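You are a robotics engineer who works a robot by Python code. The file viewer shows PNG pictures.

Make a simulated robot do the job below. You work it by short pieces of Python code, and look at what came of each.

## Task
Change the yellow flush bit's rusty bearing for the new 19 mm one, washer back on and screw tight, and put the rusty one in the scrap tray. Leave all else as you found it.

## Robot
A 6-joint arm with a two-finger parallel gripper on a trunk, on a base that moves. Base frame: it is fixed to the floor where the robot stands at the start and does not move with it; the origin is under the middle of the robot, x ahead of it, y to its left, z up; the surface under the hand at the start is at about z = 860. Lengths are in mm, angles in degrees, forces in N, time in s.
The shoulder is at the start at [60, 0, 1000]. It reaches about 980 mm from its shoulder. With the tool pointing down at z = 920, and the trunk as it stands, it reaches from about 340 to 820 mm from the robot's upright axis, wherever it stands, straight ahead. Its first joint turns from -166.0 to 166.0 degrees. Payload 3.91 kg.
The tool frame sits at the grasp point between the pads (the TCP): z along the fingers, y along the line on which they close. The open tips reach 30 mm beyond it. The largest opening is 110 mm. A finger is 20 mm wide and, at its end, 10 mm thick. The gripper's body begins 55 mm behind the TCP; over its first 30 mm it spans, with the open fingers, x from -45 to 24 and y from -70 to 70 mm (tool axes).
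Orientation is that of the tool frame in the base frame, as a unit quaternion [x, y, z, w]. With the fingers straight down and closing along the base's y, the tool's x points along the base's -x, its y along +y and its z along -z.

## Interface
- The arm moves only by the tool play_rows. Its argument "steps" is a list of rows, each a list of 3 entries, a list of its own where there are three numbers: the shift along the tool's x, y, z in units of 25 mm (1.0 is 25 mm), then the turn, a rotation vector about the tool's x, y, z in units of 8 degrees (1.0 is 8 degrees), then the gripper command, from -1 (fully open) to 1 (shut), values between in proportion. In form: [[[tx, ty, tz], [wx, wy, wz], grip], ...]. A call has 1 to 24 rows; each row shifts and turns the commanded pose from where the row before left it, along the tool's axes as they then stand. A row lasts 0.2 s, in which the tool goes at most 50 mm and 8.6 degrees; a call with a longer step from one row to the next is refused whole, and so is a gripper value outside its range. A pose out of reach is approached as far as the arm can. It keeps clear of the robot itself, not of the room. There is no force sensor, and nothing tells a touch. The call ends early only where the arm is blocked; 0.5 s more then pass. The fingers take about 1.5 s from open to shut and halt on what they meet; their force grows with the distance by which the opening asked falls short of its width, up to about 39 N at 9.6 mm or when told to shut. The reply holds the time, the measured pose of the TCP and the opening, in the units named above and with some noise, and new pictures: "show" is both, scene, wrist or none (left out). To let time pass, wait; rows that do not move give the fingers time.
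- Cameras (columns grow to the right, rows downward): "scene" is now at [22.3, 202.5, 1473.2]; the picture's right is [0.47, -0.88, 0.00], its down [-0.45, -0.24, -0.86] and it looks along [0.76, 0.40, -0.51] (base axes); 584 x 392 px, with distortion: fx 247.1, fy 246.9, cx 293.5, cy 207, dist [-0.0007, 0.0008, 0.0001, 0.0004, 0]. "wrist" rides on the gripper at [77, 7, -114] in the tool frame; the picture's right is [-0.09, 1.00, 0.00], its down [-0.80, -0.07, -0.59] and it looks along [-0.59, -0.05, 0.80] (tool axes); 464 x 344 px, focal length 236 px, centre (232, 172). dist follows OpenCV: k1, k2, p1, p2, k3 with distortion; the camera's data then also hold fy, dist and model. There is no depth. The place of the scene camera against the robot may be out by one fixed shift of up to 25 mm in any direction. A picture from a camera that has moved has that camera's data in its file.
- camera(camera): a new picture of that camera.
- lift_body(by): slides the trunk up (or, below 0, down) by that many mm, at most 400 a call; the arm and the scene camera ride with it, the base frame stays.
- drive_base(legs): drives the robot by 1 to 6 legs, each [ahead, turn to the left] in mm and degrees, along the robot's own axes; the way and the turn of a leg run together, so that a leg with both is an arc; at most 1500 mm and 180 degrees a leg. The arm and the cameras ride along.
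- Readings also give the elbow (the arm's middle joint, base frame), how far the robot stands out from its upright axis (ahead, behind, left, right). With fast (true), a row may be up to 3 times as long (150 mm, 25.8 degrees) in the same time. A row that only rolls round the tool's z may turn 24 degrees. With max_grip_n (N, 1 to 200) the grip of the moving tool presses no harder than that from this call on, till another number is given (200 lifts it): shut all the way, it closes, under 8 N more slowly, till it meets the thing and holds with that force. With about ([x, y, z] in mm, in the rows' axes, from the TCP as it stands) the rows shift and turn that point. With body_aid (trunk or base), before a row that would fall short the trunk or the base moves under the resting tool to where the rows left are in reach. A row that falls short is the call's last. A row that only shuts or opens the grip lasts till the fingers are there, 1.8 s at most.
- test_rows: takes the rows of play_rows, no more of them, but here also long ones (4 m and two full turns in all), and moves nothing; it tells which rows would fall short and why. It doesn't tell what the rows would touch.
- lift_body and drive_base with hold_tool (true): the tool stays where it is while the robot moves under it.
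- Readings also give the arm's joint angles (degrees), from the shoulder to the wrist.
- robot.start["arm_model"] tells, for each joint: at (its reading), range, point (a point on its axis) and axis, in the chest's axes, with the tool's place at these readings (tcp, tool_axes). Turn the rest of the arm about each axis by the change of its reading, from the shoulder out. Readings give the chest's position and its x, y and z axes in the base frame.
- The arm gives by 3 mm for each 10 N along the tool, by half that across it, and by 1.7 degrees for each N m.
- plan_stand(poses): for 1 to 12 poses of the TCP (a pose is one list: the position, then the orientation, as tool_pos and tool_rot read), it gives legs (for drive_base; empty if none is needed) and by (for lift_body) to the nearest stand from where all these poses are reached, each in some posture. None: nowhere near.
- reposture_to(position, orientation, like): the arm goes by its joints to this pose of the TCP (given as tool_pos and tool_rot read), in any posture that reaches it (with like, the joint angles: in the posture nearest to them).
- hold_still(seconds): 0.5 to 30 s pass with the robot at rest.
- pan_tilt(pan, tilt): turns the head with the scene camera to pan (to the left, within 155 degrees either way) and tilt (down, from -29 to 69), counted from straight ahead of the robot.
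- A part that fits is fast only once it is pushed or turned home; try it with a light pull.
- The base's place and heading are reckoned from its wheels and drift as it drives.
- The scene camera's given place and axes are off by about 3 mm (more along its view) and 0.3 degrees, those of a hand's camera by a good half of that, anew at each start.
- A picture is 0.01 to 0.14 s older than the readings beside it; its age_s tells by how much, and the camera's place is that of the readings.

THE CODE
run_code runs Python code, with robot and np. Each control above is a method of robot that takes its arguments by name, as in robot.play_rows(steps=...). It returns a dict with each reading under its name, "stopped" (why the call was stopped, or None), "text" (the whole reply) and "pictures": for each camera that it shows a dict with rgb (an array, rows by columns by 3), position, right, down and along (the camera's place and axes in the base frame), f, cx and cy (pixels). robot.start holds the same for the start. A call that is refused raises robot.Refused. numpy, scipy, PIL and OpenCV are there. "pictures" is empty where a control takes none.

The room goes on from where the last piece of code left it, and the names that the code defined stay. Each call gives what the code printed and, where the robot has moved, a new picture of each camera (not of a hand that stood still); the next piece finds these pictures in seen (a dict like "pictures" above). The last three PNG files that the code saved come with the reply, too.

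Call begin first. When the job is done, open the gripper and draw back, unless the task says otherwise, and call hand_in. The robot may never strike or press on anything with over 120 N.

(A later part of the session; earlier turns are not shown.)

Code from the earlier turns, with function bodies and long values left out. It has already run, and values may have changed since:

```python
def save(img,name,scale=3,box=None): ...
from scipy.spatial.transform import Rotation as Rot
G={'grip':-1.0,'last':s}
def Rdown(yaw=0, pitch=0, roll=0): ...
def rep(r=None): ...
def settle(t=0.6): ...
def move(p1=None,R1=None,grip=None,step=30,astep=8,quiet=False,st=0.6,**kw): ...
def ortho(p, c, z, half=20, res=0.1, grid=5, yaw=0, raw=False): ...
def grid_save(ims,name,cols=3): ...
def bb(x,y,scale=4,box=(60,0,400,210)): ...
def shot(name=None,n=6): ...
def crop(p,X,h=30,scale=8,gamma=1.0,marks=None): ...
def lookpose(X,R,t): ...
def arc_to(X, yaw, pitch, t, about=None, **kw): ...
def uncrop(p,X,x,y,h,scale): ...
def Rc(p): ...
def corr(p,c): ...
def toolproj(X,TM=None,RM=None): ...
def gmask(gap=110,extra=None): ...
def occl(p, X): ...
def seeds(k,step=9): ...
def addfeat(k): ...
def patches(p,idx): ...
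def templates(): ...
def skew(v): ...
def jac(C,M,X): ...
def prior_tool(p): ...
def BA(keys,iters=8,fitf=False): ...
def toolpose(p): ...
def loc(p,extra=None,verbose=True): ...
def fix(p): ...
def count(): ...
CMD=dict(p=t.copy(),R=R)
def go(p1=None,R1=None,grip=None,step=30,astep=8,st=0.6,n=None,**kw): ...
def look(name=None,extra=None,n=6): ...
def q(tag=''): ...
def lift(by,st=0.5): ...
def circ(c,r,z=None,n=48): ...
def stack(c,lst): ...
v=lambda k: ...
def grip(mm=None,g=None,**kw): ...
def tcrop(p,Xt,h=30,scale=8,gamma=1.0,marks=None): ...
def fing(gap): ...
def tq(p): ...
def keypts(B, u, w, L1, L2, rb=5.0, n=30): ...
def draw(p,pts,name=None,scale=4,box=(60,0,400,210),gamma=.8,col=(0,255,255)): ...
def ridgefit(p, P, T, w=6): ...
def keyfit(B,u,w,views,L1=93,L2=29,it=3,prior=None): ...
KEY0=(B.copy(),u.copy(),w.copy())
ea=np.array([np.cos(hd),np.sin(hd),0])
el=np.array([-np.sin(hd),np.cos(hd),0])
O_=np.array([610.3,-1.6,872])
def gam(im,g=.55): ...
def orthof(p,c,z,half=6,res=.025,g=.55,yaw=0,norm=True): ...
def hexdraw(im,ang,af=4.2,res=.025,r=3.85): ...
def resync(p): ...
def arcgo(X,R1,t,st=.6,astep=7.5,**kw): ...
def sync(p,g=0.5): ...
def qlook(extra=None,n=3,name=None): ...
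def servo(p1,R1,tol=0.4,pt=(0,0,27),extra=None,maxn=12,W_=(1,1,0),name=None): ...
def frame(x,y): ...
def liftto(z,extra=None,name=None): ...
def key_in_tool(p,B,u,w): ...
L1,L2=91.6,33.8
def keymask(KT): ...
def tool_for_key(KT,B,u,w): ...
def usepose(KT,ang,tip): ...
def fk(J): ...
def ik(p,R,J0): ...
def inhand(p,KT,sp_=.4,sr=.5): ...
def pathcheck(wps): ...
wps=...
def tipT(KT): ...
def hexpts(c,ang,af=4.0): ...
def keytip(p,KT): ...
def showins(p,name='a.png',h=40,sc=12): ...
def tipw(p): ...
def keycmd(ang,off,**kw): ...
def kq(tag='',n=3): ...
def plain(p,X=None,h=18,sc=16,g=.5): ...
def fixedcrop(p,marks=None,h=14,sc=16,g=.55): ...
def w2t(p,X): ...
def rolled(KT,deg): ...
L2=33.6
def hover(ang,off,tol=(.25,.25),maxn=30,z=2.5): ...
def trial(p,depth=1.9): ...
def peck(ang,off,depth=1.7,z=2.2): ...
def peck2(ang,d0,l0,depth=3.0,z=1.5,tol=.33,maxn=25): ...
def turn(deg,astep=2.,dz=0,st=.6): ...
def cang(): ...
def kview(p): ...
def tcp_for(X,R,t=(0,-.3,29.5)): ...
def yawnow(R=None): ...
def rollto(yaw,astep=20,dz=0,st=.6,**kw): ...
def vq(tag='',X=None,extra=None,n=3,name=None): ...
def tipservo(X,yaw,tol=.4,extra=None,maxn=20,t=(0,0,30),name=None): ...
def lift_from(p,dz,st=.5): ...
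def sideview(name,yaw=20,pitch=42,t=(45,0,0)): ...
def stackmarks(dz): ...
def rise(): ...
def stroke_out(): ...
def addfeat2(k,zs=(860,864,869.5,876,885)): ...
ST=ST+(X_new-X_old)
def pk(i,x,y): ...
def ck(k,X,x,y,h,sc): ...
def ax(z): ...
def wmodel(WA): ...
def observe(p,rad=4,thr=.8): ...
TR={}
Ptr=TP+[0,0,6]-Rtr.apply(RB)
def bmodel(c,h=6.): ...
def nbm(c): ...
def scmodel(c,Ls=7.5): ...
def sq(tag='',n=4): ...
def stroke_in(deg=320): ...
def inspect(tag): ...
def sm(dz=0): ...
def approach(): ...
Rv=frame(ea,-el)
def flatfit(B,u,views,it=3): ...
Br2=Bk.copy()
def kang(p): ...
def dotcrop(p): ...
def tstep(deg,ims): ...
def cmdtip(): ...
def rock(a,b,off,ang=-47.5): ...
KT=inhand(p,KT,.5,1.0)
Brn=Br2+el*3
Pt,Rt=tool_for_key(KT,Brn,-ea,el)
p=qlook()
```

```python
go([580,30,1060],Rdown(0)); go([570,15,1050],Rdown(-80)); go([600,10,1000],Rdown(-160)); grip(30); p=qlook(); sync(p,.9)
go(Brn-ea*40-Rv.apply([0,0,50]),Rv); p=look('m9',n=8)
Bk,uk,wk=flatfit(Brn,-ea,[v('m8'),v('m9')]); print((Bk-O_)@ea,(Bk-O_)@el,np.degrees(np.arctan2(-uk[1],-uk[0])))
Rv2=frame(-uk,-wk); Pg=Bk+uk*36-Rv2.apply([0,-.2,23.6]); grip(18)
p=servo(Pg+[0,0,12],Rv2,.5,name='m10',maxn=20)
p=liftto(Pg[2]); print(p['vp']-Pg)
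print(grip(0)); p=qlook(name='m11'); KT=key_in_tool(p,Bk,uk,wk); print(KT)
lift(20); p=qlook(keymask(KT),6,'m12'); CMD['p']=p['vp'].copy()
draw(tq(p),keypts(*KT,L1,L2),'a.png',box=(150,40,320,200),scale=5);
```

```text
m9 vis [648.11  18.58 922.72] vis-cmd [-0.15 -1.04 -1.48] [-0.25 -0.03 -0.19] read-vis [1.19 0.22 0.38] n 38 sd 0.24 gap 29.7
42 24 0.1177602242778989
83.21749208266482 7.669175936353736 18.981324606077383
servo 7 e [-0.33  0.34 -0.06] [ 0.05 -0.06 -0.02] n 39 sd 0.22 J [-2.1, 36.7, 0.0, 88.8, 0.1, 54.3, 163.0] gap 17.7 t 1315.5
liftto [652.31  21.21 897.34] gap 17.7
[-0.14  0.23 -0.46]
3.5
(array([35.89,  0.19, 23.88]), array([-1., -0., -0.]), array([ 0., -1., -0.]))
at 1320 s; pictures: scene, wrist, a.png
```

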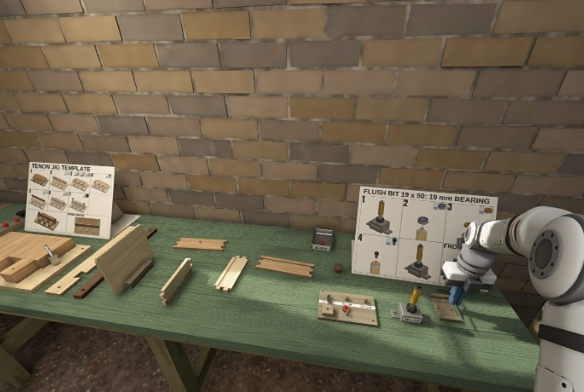

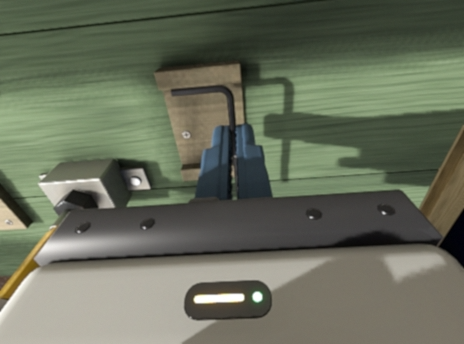

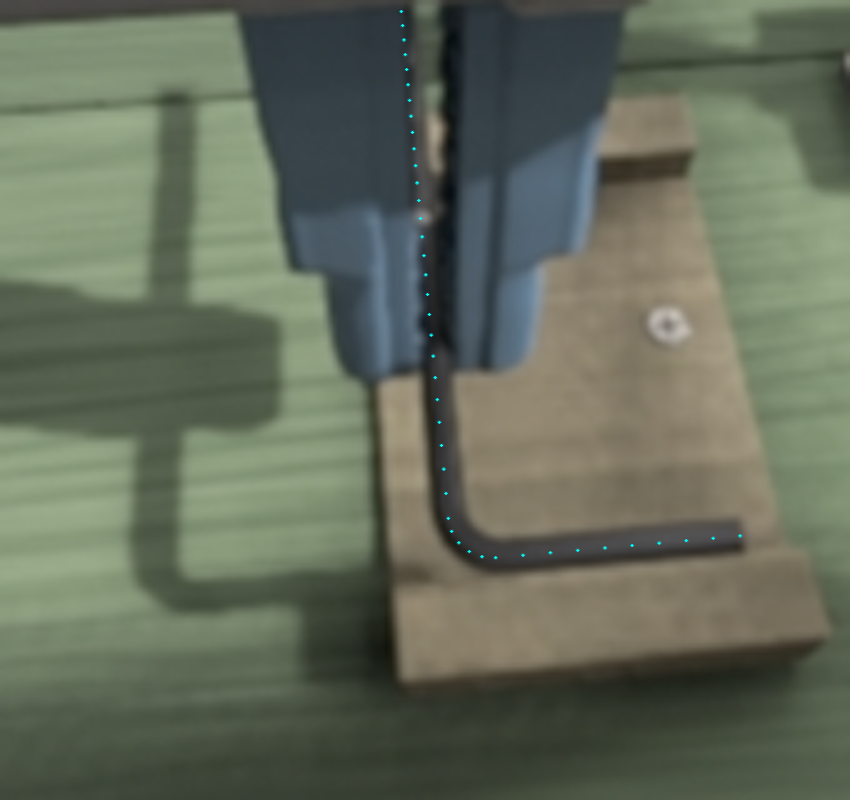

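```python
import inspect
print(CMD, KT, KEY0)
Pt,Rt=tool_for_key(KT,np.array(KEY0[0])+ea*2+np.array([.06,.21,.2]),KEY0[1],KEY0[2])
print(Pt,Rt)
p=qlook(keymask(KT))
print(p['vp'],p['vR'])
draw(p['v'],keypts(*KEY0,L1,L2),'a.png')
```

```text
{'p': array([652.39,  21.25, 918.  ]), 'R': Rotation.from_matrix(array([[ 0.95,  0.33,  0.  ],
                            [ 0.33, -0.95,  0.  ],
                            [ 0.  ,  0.  , -1.  ]]))} (array([35.89,  0.19, 23.88]), array([-1., -0., -0.]), array([ 0., -1., -0.])) (array([604.04,  20.18, 873.9 ]), array([-0.96, -0.25, -0.13]), array([-0.25,  0.97,  0.01]))
[568.43  11.37 892.9 ] Rotation.from_matrix(array([[ 0.96,  0.25,  0.13],
                            [ 0.25, -0.97,  0.04],
                            [ 0.14, -0.01, -0.99]]))
[652.42  21.2  918.02] Rotation.from_matrix(array([[ 0.95,  0.32,  0.  ],
                            [ 0.32, -0.95,  0.  ],
                            [ 0.  , -0.  , -1.  ]]))
at 1320 s; pictures: a.png
```

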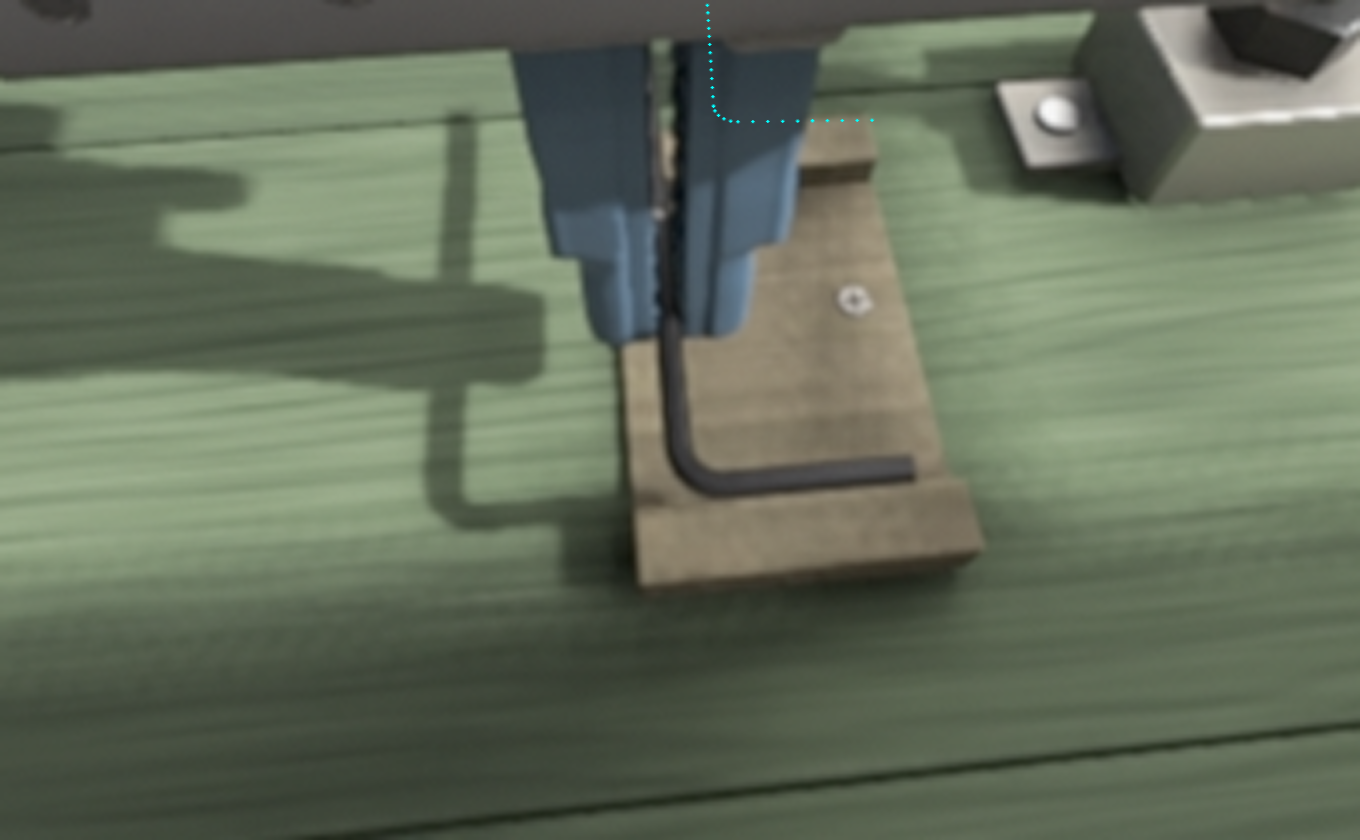

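```python
go(Pt+[0,0,25],Rt)
p=servo(Pt+[0,0,6],Rt,.6,extra=keymask(KT))
p=qlook(keymask(KT))
print(p['vp'],p['vR'].as_matrix(),Pt)
draw(p['v'],keypts(*KEY0,L1,L2),'a.png')
```

```text
servo 5 e [-0.09  0.3   0.27] [ 0.1   0.08 -0.  ] n 20 sd 0.21 J [-0.4, 25.3, 0.0, 112.4, 4.1, 35.0, 162.6] gap 3.5 t 1327.0
[568.37  11.63 899.18] [[ 0.96  0.25  0.13]
 [ 0.25 -0.97  0.04]
 [ 0.13 -0.01 -0.99]] [568.43  11.37 892.9 ]
at 1327 s; pictures: scene, wrist, a.png
```

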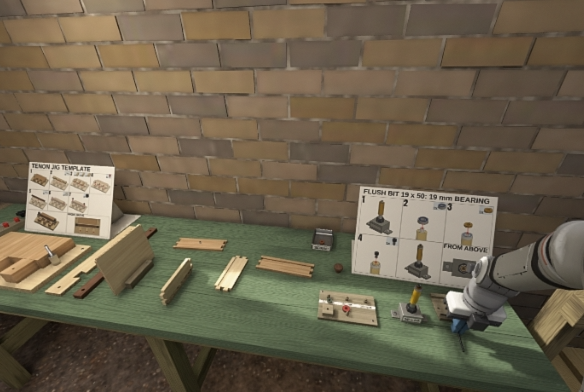

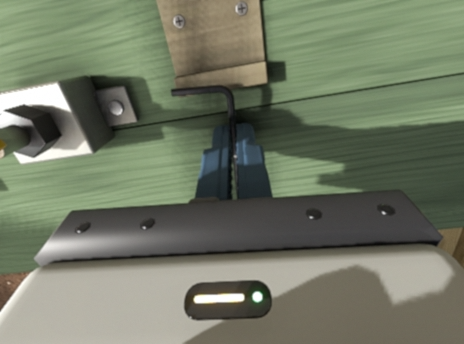

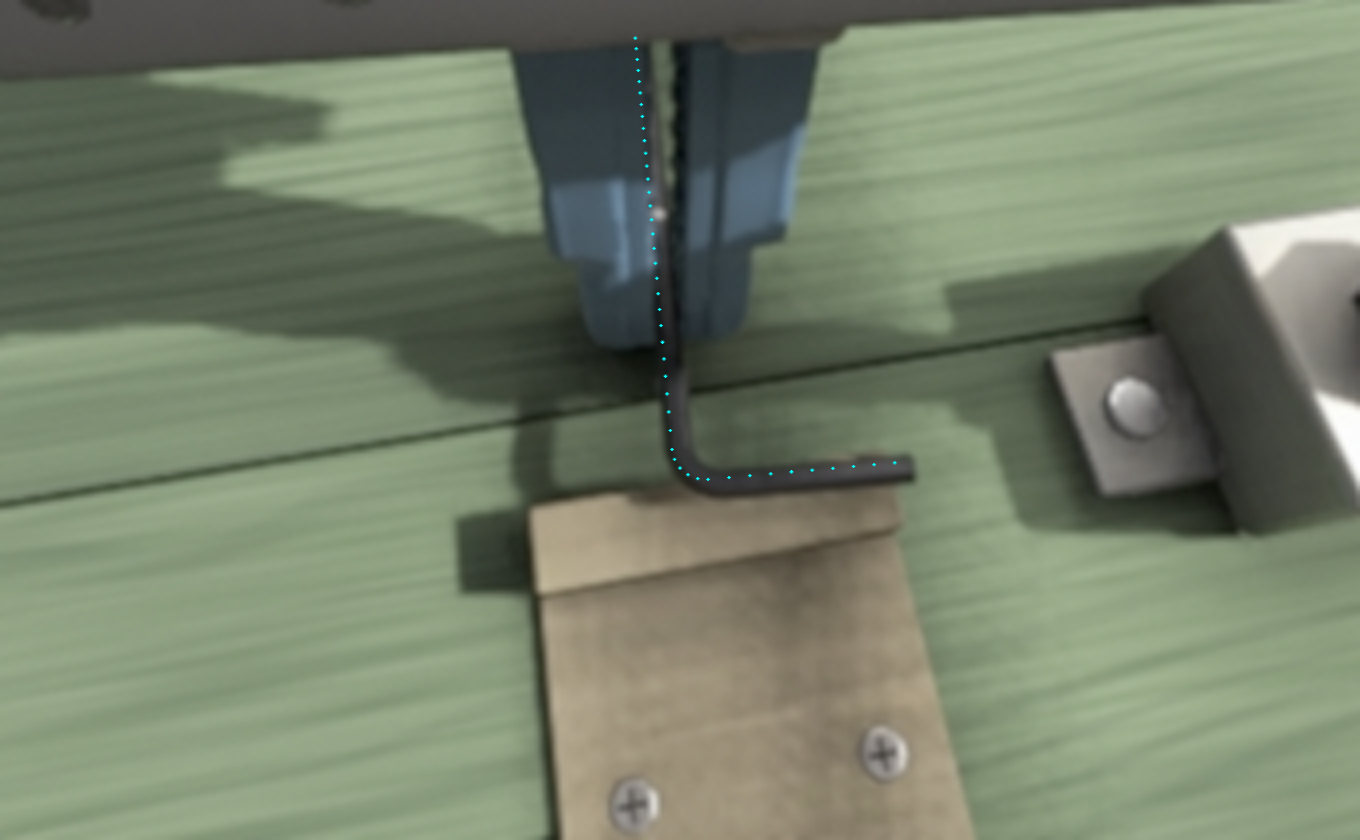

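```python
print(p['v'].keys())
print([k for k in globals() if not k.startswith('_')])
v=p['v']
import cv2
from PIL import Image
im=v['rgb']
def bp(v,uv,z):
    d=np.array(v['along'])+np.array(v['right'])*(uv[0]-v['cx'])/v['f']+np.array(v['down'])*(uv[1]-v['cy'])/v['f']
    o=np.array(v['position']); return o+d*(z-o[2])/d[2]
for uv in [(266,84),(265,62),(174,76),(176,90)]:
    q=bp(v,uv,872); print(uv,q,q@ea,q@el)
kb=np.array(KEY0[0]); print('B',kb@ea,kb@el,'tip',(kb+np.array(KEY0[2])*L2)@ea,(kb+np.array(KEY0[2])*L2)@el)
Image.fromarray(cv2.resize(np.asarray(im[30:150,140:300]).astype(np.uint8),None,fx=8,fy=8,interpolation=cv2.INTER_CUBIC)).save('b.png')
```

```text
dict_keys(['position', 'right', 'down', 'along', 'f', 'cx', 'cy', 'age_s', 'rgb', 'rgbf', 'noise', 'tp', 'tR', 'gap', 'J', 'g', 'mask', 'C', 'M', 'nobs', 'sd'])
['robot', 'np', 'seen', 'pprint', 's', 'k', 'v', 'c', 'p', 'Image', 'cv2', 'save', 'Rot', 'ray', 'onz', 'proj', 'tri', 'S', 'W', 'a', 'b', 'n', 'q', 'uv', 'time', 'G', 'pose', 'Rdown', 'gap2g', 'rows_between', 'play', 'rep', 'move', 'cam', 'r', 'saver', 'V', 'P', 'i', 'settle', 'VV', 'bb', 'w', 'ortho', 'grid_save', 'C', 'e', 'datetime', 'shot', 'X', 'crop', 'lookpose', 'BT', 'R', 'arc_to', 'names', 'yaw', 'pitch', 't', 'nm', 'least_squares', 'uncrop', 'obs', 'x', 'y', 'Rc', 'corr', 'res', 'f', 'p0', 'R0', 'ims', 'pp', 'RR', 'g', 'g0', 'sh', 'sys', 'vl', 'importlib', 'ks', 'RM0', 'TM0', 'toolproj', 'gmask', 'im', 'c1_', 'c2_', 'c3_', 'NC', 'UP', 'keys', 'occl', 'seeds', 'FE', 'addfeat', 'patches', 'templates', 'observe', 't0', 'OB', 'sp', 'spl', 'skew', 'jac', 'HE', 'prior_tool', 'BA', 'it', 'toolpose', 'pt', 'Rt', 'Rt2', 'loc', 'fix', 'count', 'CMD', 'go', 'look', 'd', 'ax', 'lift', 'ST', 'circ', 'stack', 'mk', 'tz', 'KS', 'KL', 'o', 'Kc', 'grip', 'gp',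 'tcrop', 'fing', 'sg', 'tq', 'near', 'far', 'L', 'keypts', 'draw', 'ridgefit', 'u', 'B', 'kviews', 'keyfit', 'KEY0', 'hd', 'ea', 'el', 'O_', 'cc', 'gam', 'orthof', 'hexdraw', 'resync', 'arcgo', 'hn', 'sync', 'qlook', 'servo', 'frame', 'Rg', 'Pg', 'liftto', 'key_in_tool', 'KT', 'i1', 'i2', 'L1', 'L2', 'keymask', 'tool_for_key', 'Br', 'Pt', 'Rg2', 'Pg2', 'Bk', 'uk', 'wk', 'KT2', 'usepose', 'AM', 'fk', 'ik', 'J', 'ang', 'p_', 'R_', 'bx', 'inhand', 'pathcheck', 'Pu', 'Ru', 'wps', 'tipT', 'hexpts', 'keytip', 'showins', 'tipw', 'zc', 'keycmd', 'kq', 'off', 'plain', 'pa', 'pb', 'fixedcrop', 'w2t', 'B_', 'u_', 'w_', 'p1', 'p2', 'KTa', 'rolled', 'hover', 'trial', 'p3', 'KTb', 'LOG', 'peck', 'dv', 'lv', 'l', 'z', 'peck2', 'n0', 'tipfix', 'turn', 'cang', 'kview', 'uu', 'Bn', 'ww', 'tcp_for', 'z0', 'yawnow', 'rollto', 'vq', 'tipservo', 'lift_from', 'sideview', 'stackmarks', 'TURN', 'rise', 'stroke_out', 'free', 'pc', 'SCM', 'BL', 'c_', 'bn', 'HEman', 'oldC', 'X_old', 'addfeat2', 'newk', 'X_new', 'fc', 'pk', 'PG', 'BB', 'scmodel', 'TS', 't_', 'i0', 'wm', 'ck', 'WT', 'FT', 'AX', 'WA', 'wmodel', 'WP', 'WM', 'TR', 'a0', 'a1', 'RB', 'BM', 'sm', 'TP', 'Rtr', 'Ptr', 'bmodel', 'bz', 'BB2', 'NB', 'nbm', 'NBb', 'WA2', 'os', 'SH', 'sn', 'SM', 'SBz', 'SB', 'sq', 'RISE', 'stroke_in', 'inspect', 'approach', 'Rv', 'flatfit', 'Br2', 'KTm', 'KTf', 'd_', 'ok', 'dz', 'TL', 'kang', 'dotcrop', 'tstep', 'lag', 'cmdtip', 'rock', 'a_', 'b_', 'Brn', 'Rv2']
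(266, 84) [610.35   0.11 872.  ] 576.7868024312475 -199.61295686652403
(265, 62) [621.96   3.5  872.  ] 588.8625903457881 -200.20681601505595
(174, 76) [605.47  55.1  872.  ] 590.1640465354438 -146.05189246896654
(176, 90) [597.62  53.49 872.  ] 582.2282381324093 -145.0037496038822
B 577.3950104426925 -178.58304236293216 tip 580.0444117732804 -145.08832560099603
at 1327 s; pictures: b.png
```

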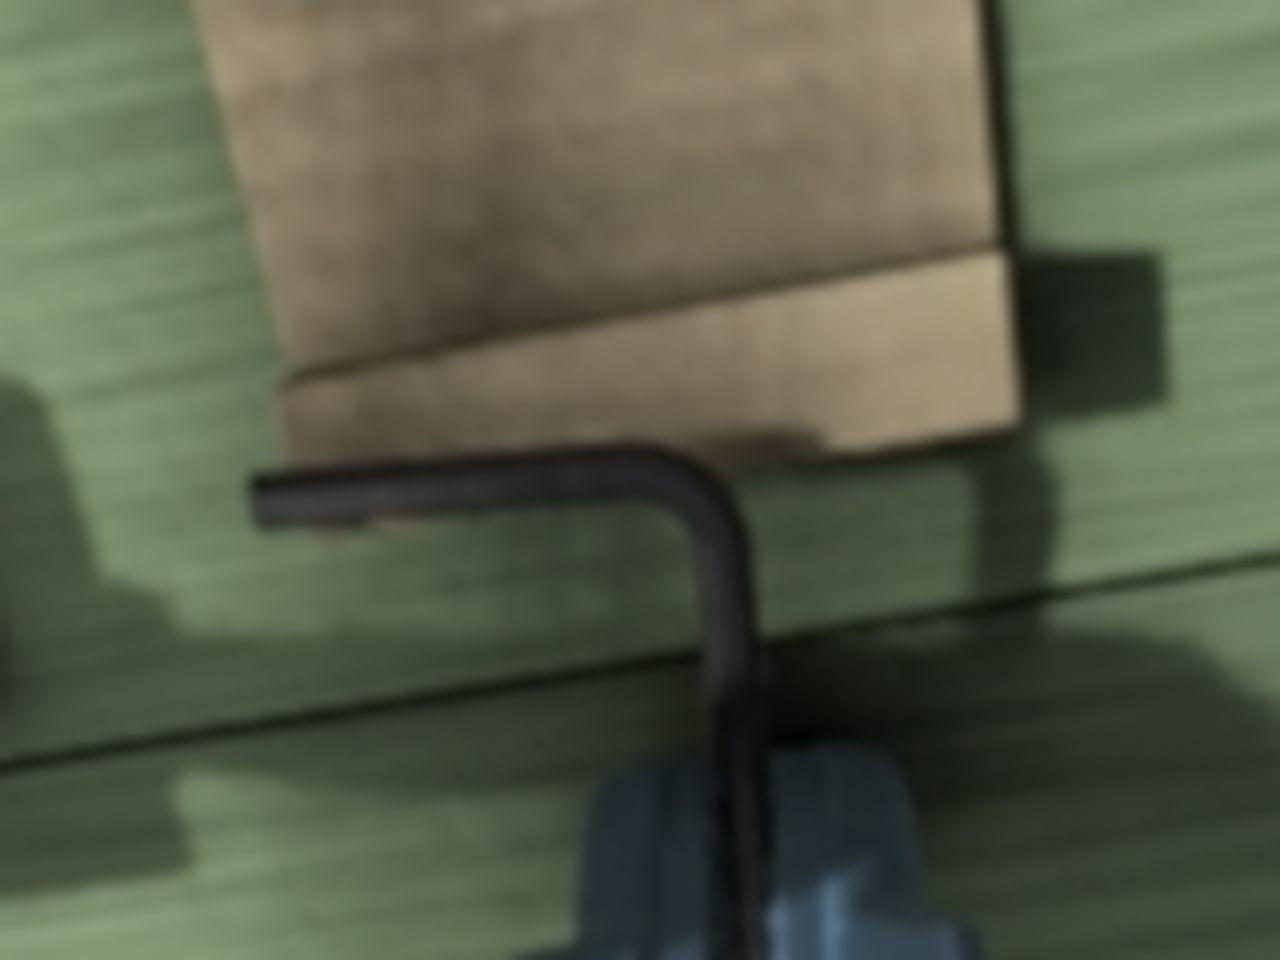

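```python
Pt2=Pt+ea*2.5-el*1.0
p=servo(Pt2+[0,0,6],Rt,.6,extra=keymask(KT))
p=liftto(Pt2[2]+.5,keymask(KT))
p=qlook(keymask(KT)); print(p['vp'],Pt2)
draw(p['v'],keypts(*KEY0,L1,L2),'a.png')
```

```text
servo 1 e [ 0.08 -0.45  0.  ] [ 0.13  0.06 -0.03] n 19 sd 0.21 J [-0.3, 25.6, 0.0, 111.8, 4.1, 35.2, 162.5] gap 3.5 t 1328.1
liftto [571.34  10.84 893.69] gap 3.5
[571.34  10.84 893.69] [571.12  11.24 892.9 ]
at 1329 s; pictures: scene, wrist, a.png
```

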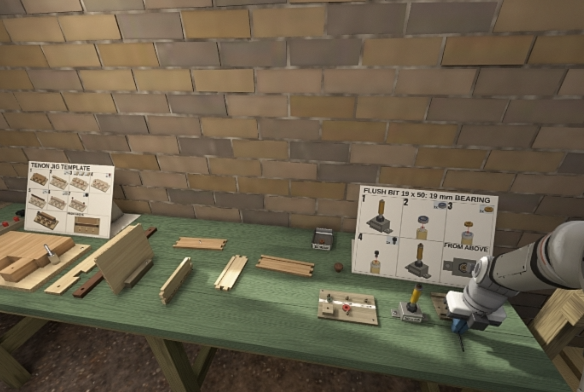

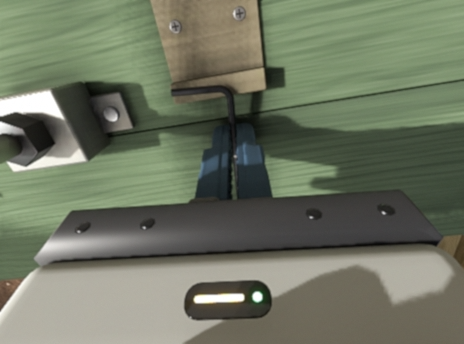

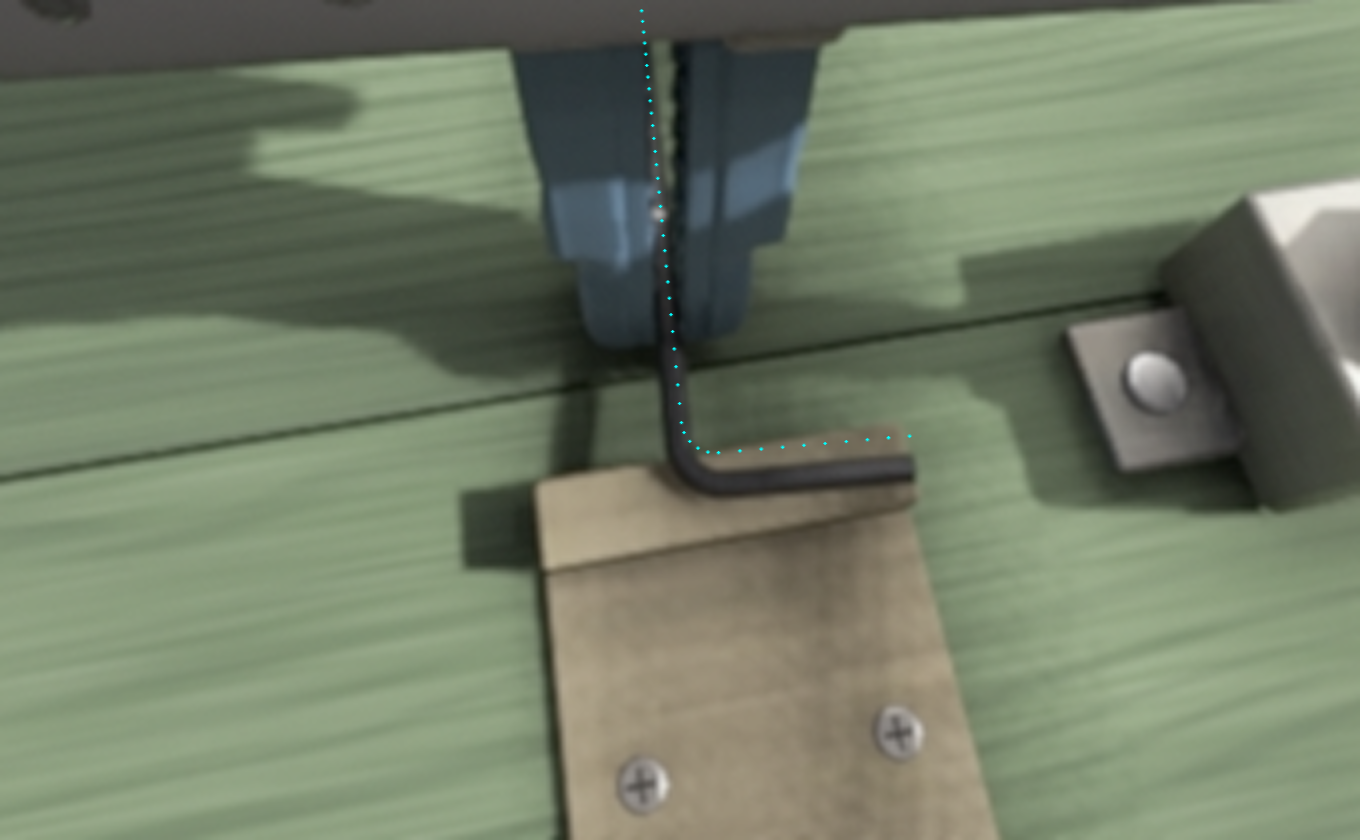

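```python
lift(-0.8)
grip(14)
p=qlook(keymask(KT)); print(p['vp'])
draw(p['v'],keypts(*KEY0,L1,L2),'a.png')
lift(30)
p=qlook(); print(p['vp'])
draw(p['v'],keypts(*KEY0,L1,L2),'b.png')
```

```text
[571.42  10.86 893.51]
[571.33  10.65 923.32]
at 1333 s; pictures: scene, wrist, a.png, b.png
```

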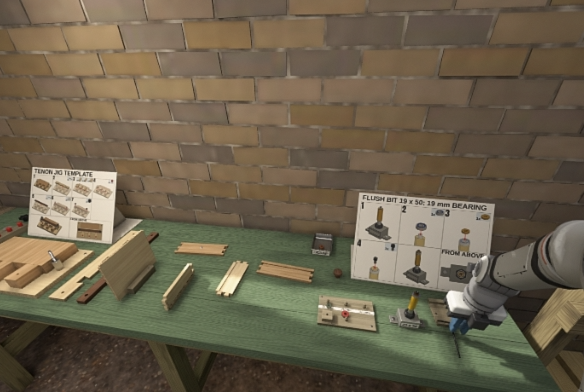

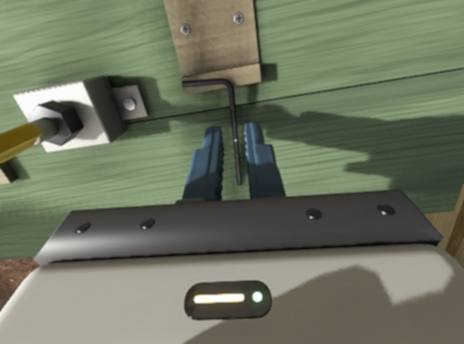

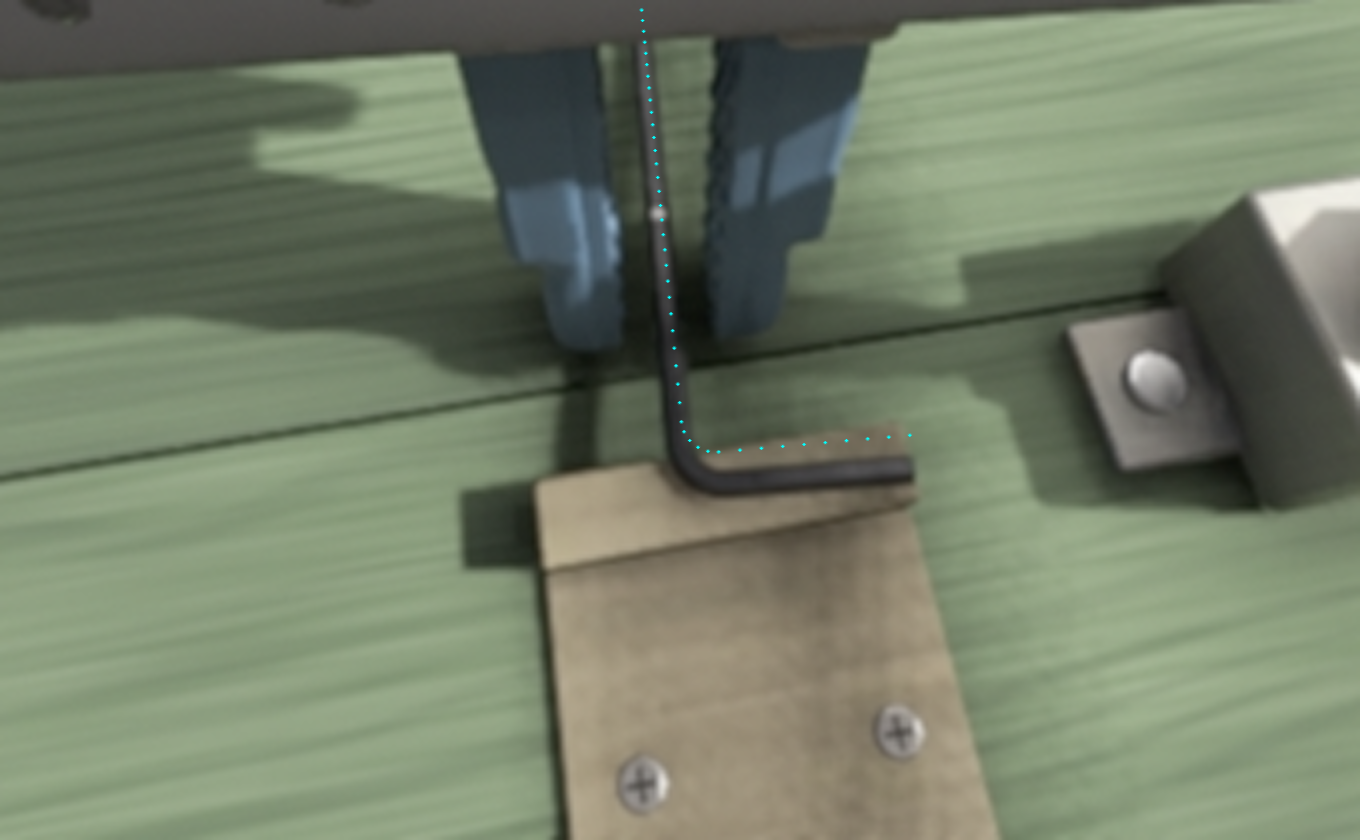

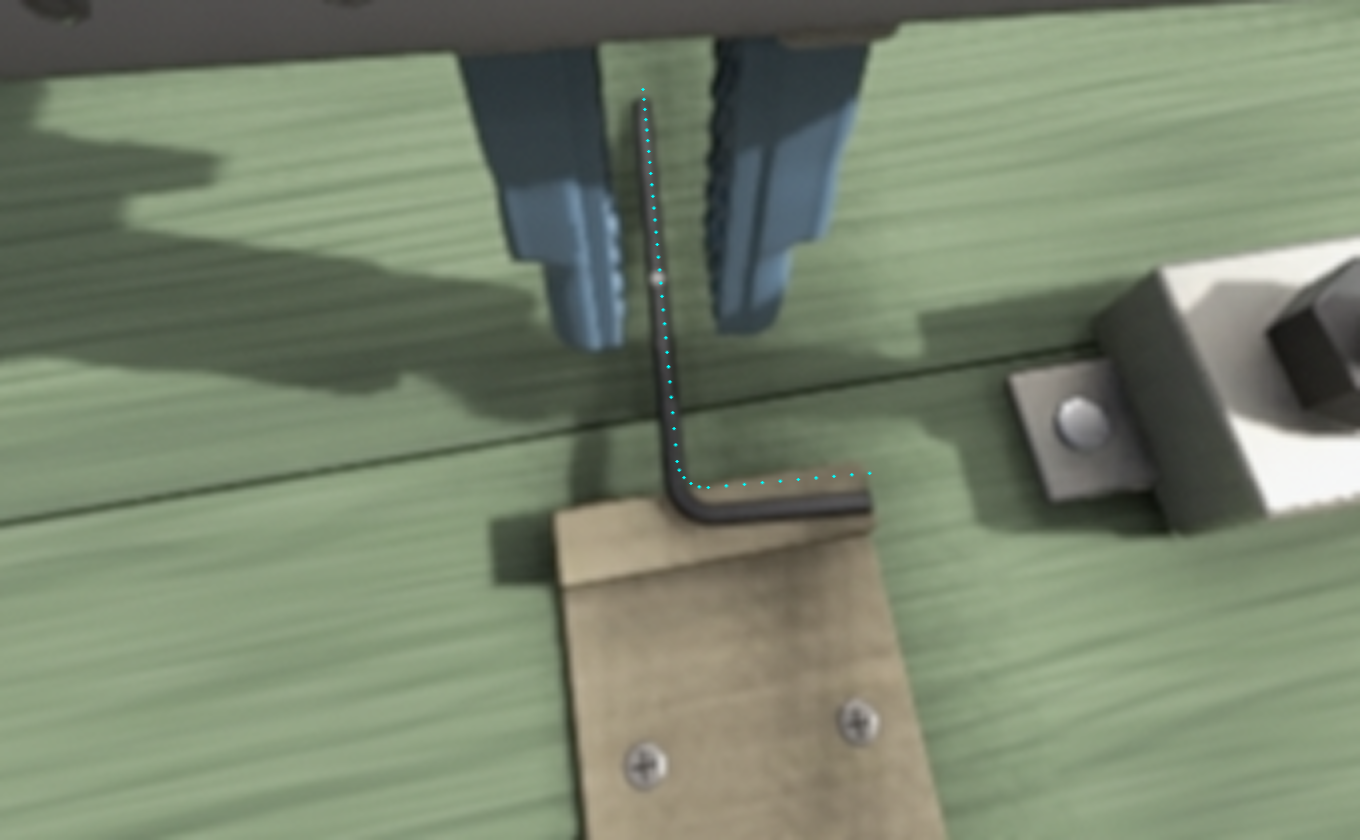

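```python
print(CMD)
go(np.array([565,5,1075.]),Rdown(-160))
go(np.array([540,5,1090.]),Rdown(-65))
go(np.array([520,20,1090.]),Rdown(20))
grip(110)
r=robot.hold_still(seconds=0.5); print(r['text'])
```

```text
{'p': array([571.34,  10.84, 922.89]), 'R': Rotation.from_matrix(array([[ 0.96,  0.25,  0.13],
                            [ 0.25, -0.97,  0.04],
                            [ 0.14, -0.01, -0.99]]))}
t: 1345.3
tool_pos: [519.2, 21.0, 1090.5]
tool_rot: [-0.175, 0.985, 0.0, 0.002]
finger_gap: 110.3
joint angles: [-2.5, 10.1, 0.0, 104.7, -0.1, 65.0, -17.6]
elbow: [167.8, 3.1, 1414.9]
trunk travel left (down, up): [-456.0, 154.0]
robot x, y, heading: [-0.8, -3.7, -0.1]
stands out: [567.0, 260.0, 277.0, 263.0]
chest position: [-0.1, 0.5, 1029.1]
chest axes: [[1.0, 0.0, -0.0001], [0.0, 1.0, 0.0], [0.0001, 0.0, 1.0]]
head pan, tilt: [28.0, 30.4]
at 1345 s; pictures: scene, wrist
```

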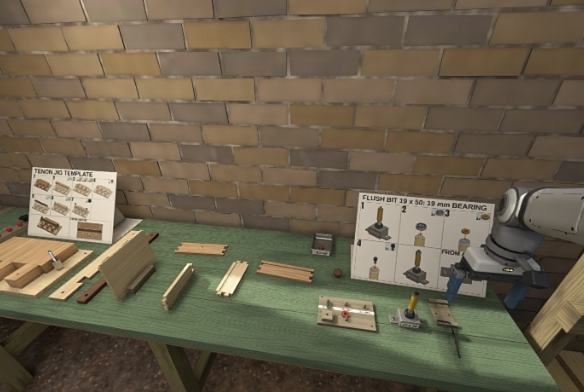

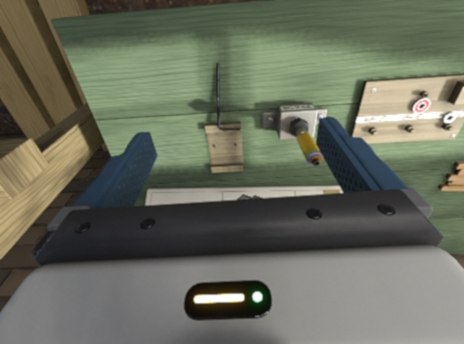

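```python
print(ST, TR if 'TR' in globals() else None, Ptr)
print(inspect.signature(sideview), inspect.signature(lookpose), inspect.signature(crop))
go(np.array([545,120,1075.]),Rdown(20))
p=qlook()
v=p['v']
def pj(v,X):
    d=np.array(X)-np.array(v['position']); z=d@np.array(v['along'])
    return np.array([v['cx']+v['f']*(d@np.array(v['right']))/z, v['cy']+v['f']*(d@np.array(v['down']))/z])
uv=pj(v,[566,129,980]).astype(int); print(uv)
im=np.asarray(v['rgb']).astype(np.uint8)
Image.fromarray(cv2.resize(im[max(0,uv[1]-80):uv[1]+40,uv[0]-70:uv[0]+70],None,fx=8,fy=8,interpolation=cv2.INTER_CUBIC)[::-1,::-1]).save('a.png')
```

```text
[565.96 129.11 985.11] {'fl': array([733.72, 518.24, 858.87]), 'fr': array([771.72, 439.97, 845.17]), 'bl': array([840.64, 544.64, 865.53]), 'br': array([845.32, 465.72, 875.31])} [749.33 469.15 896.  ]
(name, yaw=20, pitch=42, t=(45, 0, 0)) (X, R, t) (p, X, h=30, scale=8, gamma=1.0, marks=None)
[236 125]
at 1347 s; pictures: scene, wrist, a.png
```

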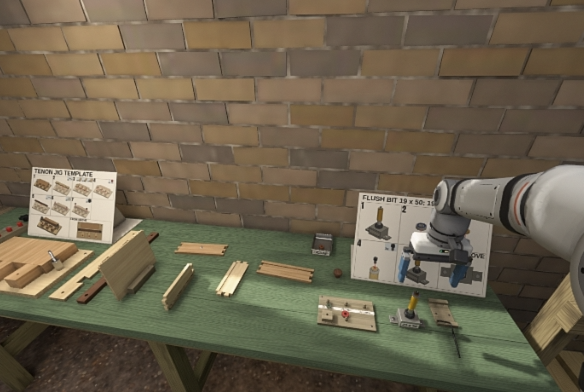

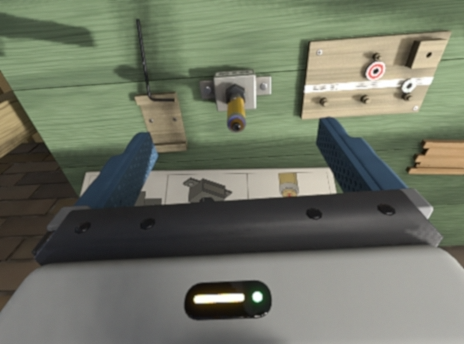

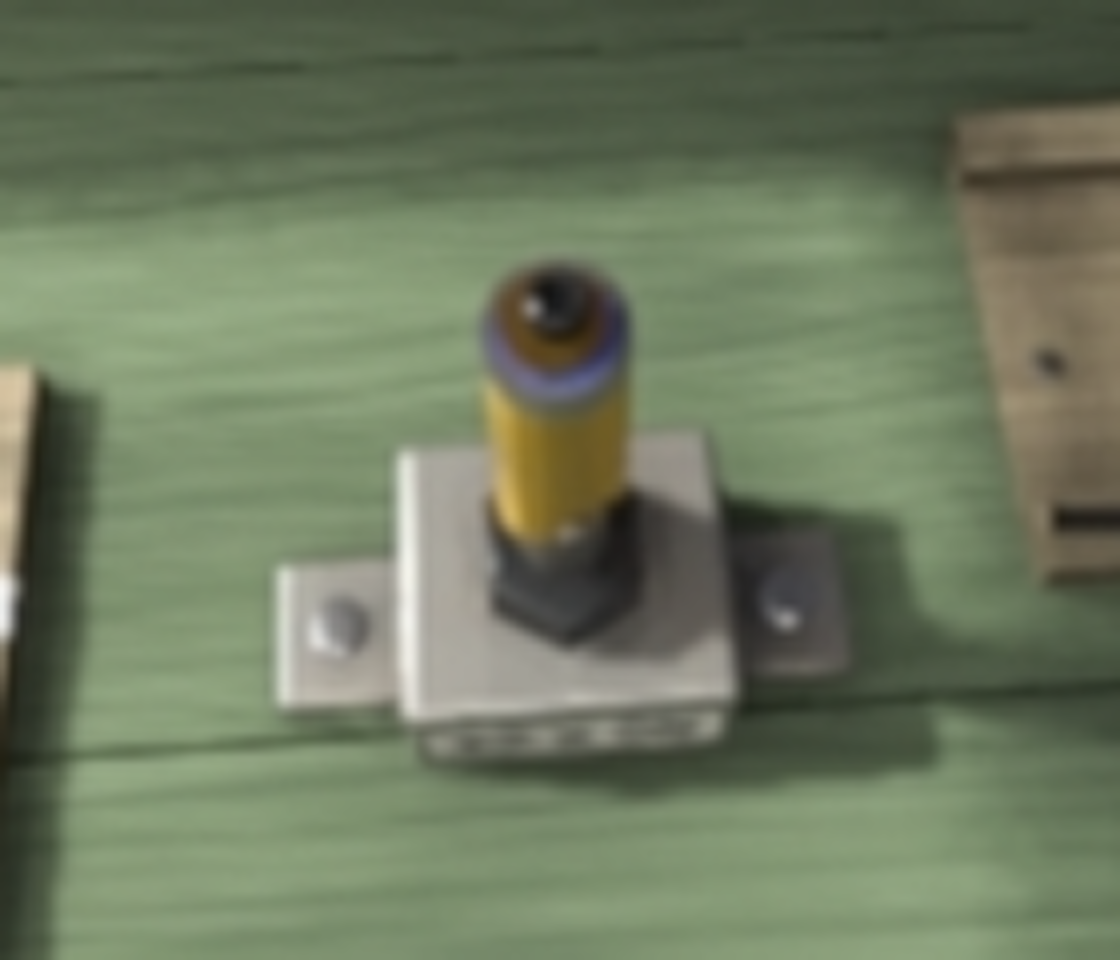

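```python
go(np.array([520,300,1130.]),Rdown(20))
go(np.array([620,440,1110.]),Rdown(20))
r=robot.camera(camera='wrist'); v=r['pictures']['wrist']
uv=pj(v,[760,475,865]).astype(int); print(uv)
im=np.asarray(v['rgb']).astype(np.uint8)
Image.fromarray(cv2.resize(im[max(0,uv[1]-70):uv[1]+50,uv[0]-70:uv[0]+70],None,fx=8,fy=8,interpolation=cv2.INTER_CUBIC)[::-1,::-1]).save('a.png')
```

```text
[229 153]
at 1352 s; pictures: scene, wrist, a.png
```

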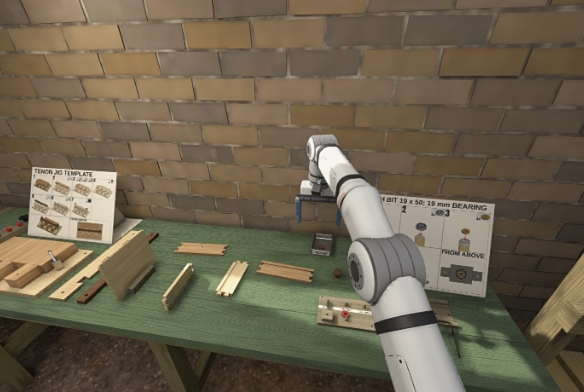

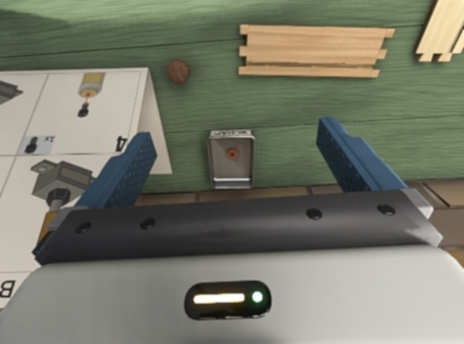

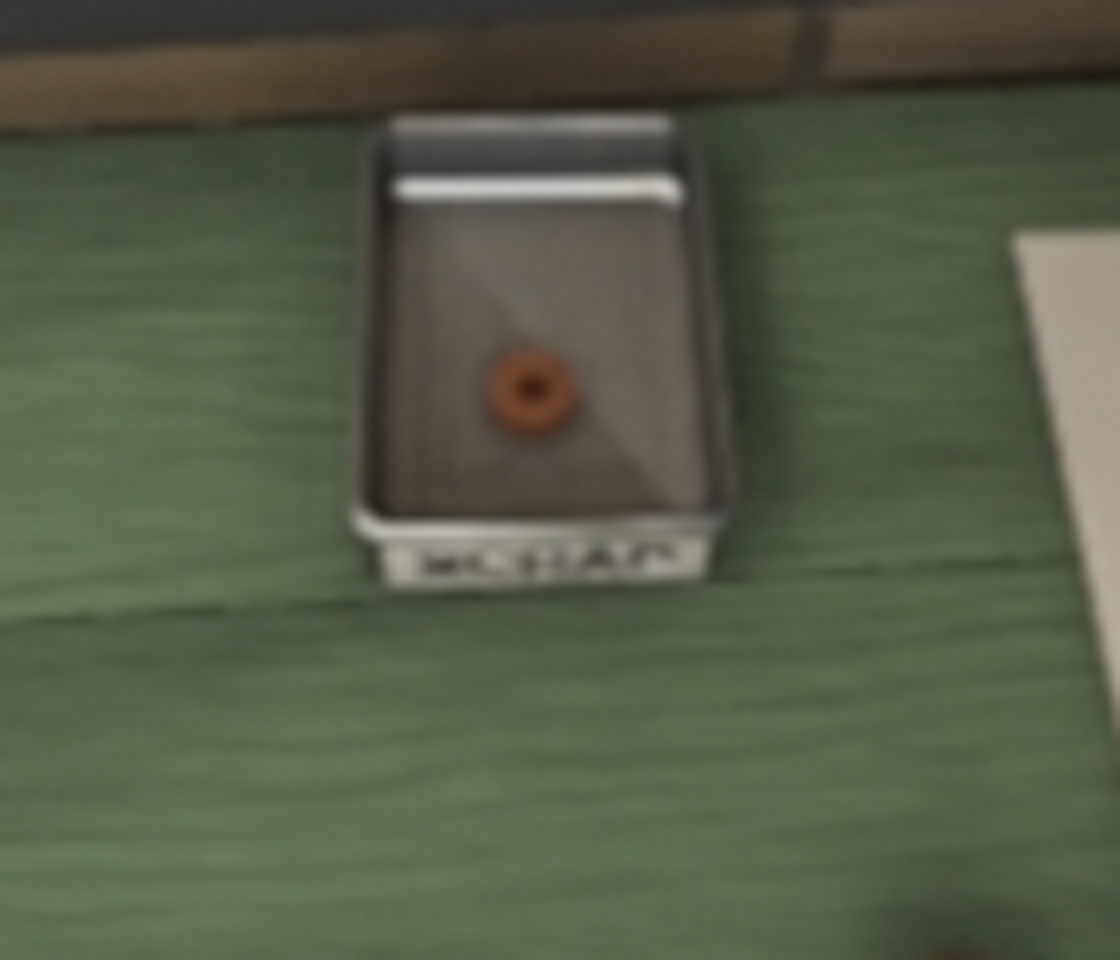

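```python
go(np.array([480,310,1150.]),Rdown(20))
go(np.array([377,205,1177.]),Rdown(20))
r=robot.hold_still(seconds=2); print(r['text'])
a=np.asarray(robot.start['pictures']['scene']['rgb']).astype(np.uint8)
b=np.asarray(robot.camera(camera='scene')['pictures']['scene']['rgb']).astype(np.uint8)
Image.fromarray(cv2.resize(np.vstack([a[140:],b[140:]]),None,fx=3,fy=3,interpolation=cv2.INTER_CUBIC)).save('a.png')
a=np.asarray(robot.start['pictures']['wrist']['rgb']).astype(np.uint8)
b=np.asarray(robot.camera(camera='wrist')['pictures']['wrist']['rgb']).astype(np.uint8)
Image.fromarray(cv2.resize(np.vstack([a[:220][::-1,::-1],b[:220][::-1,::-1]]),None,fx=3,fy=3,interpolation=cv2.INTER_CUBIC)).save('b.png')
```

```text
t: 1358.6
tool_pos: [375.9, 203.1, 1177.0]
tool_rot: [-0.175, 0.985, 0.0, 0.002]
finger_gap: 110.3
joint angles: [-32.9, -4.5, 0.0, 107.9, -0.2, 76.5, 12.7]
elbow: [65.7, 2.9, 1429.7]
trunk travel left (down, up): [-456.0, 154.0]
robot x, y, heading: [-0.8, -3.7, -0.1]
stands out: [429.0, 260.0, 277.0, 263.0]
chest position: [-0.2, 0.6, 1029.1]
chest axes: [[1.0, 0.0, 0.0], [0.0, 1.0, 0.0], [0.0, 0.0, 1.0]]
head pan, tilt: [28.0, 30.4]
at 1359 s; pictures: scene, wrist, a.png, b.png
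```

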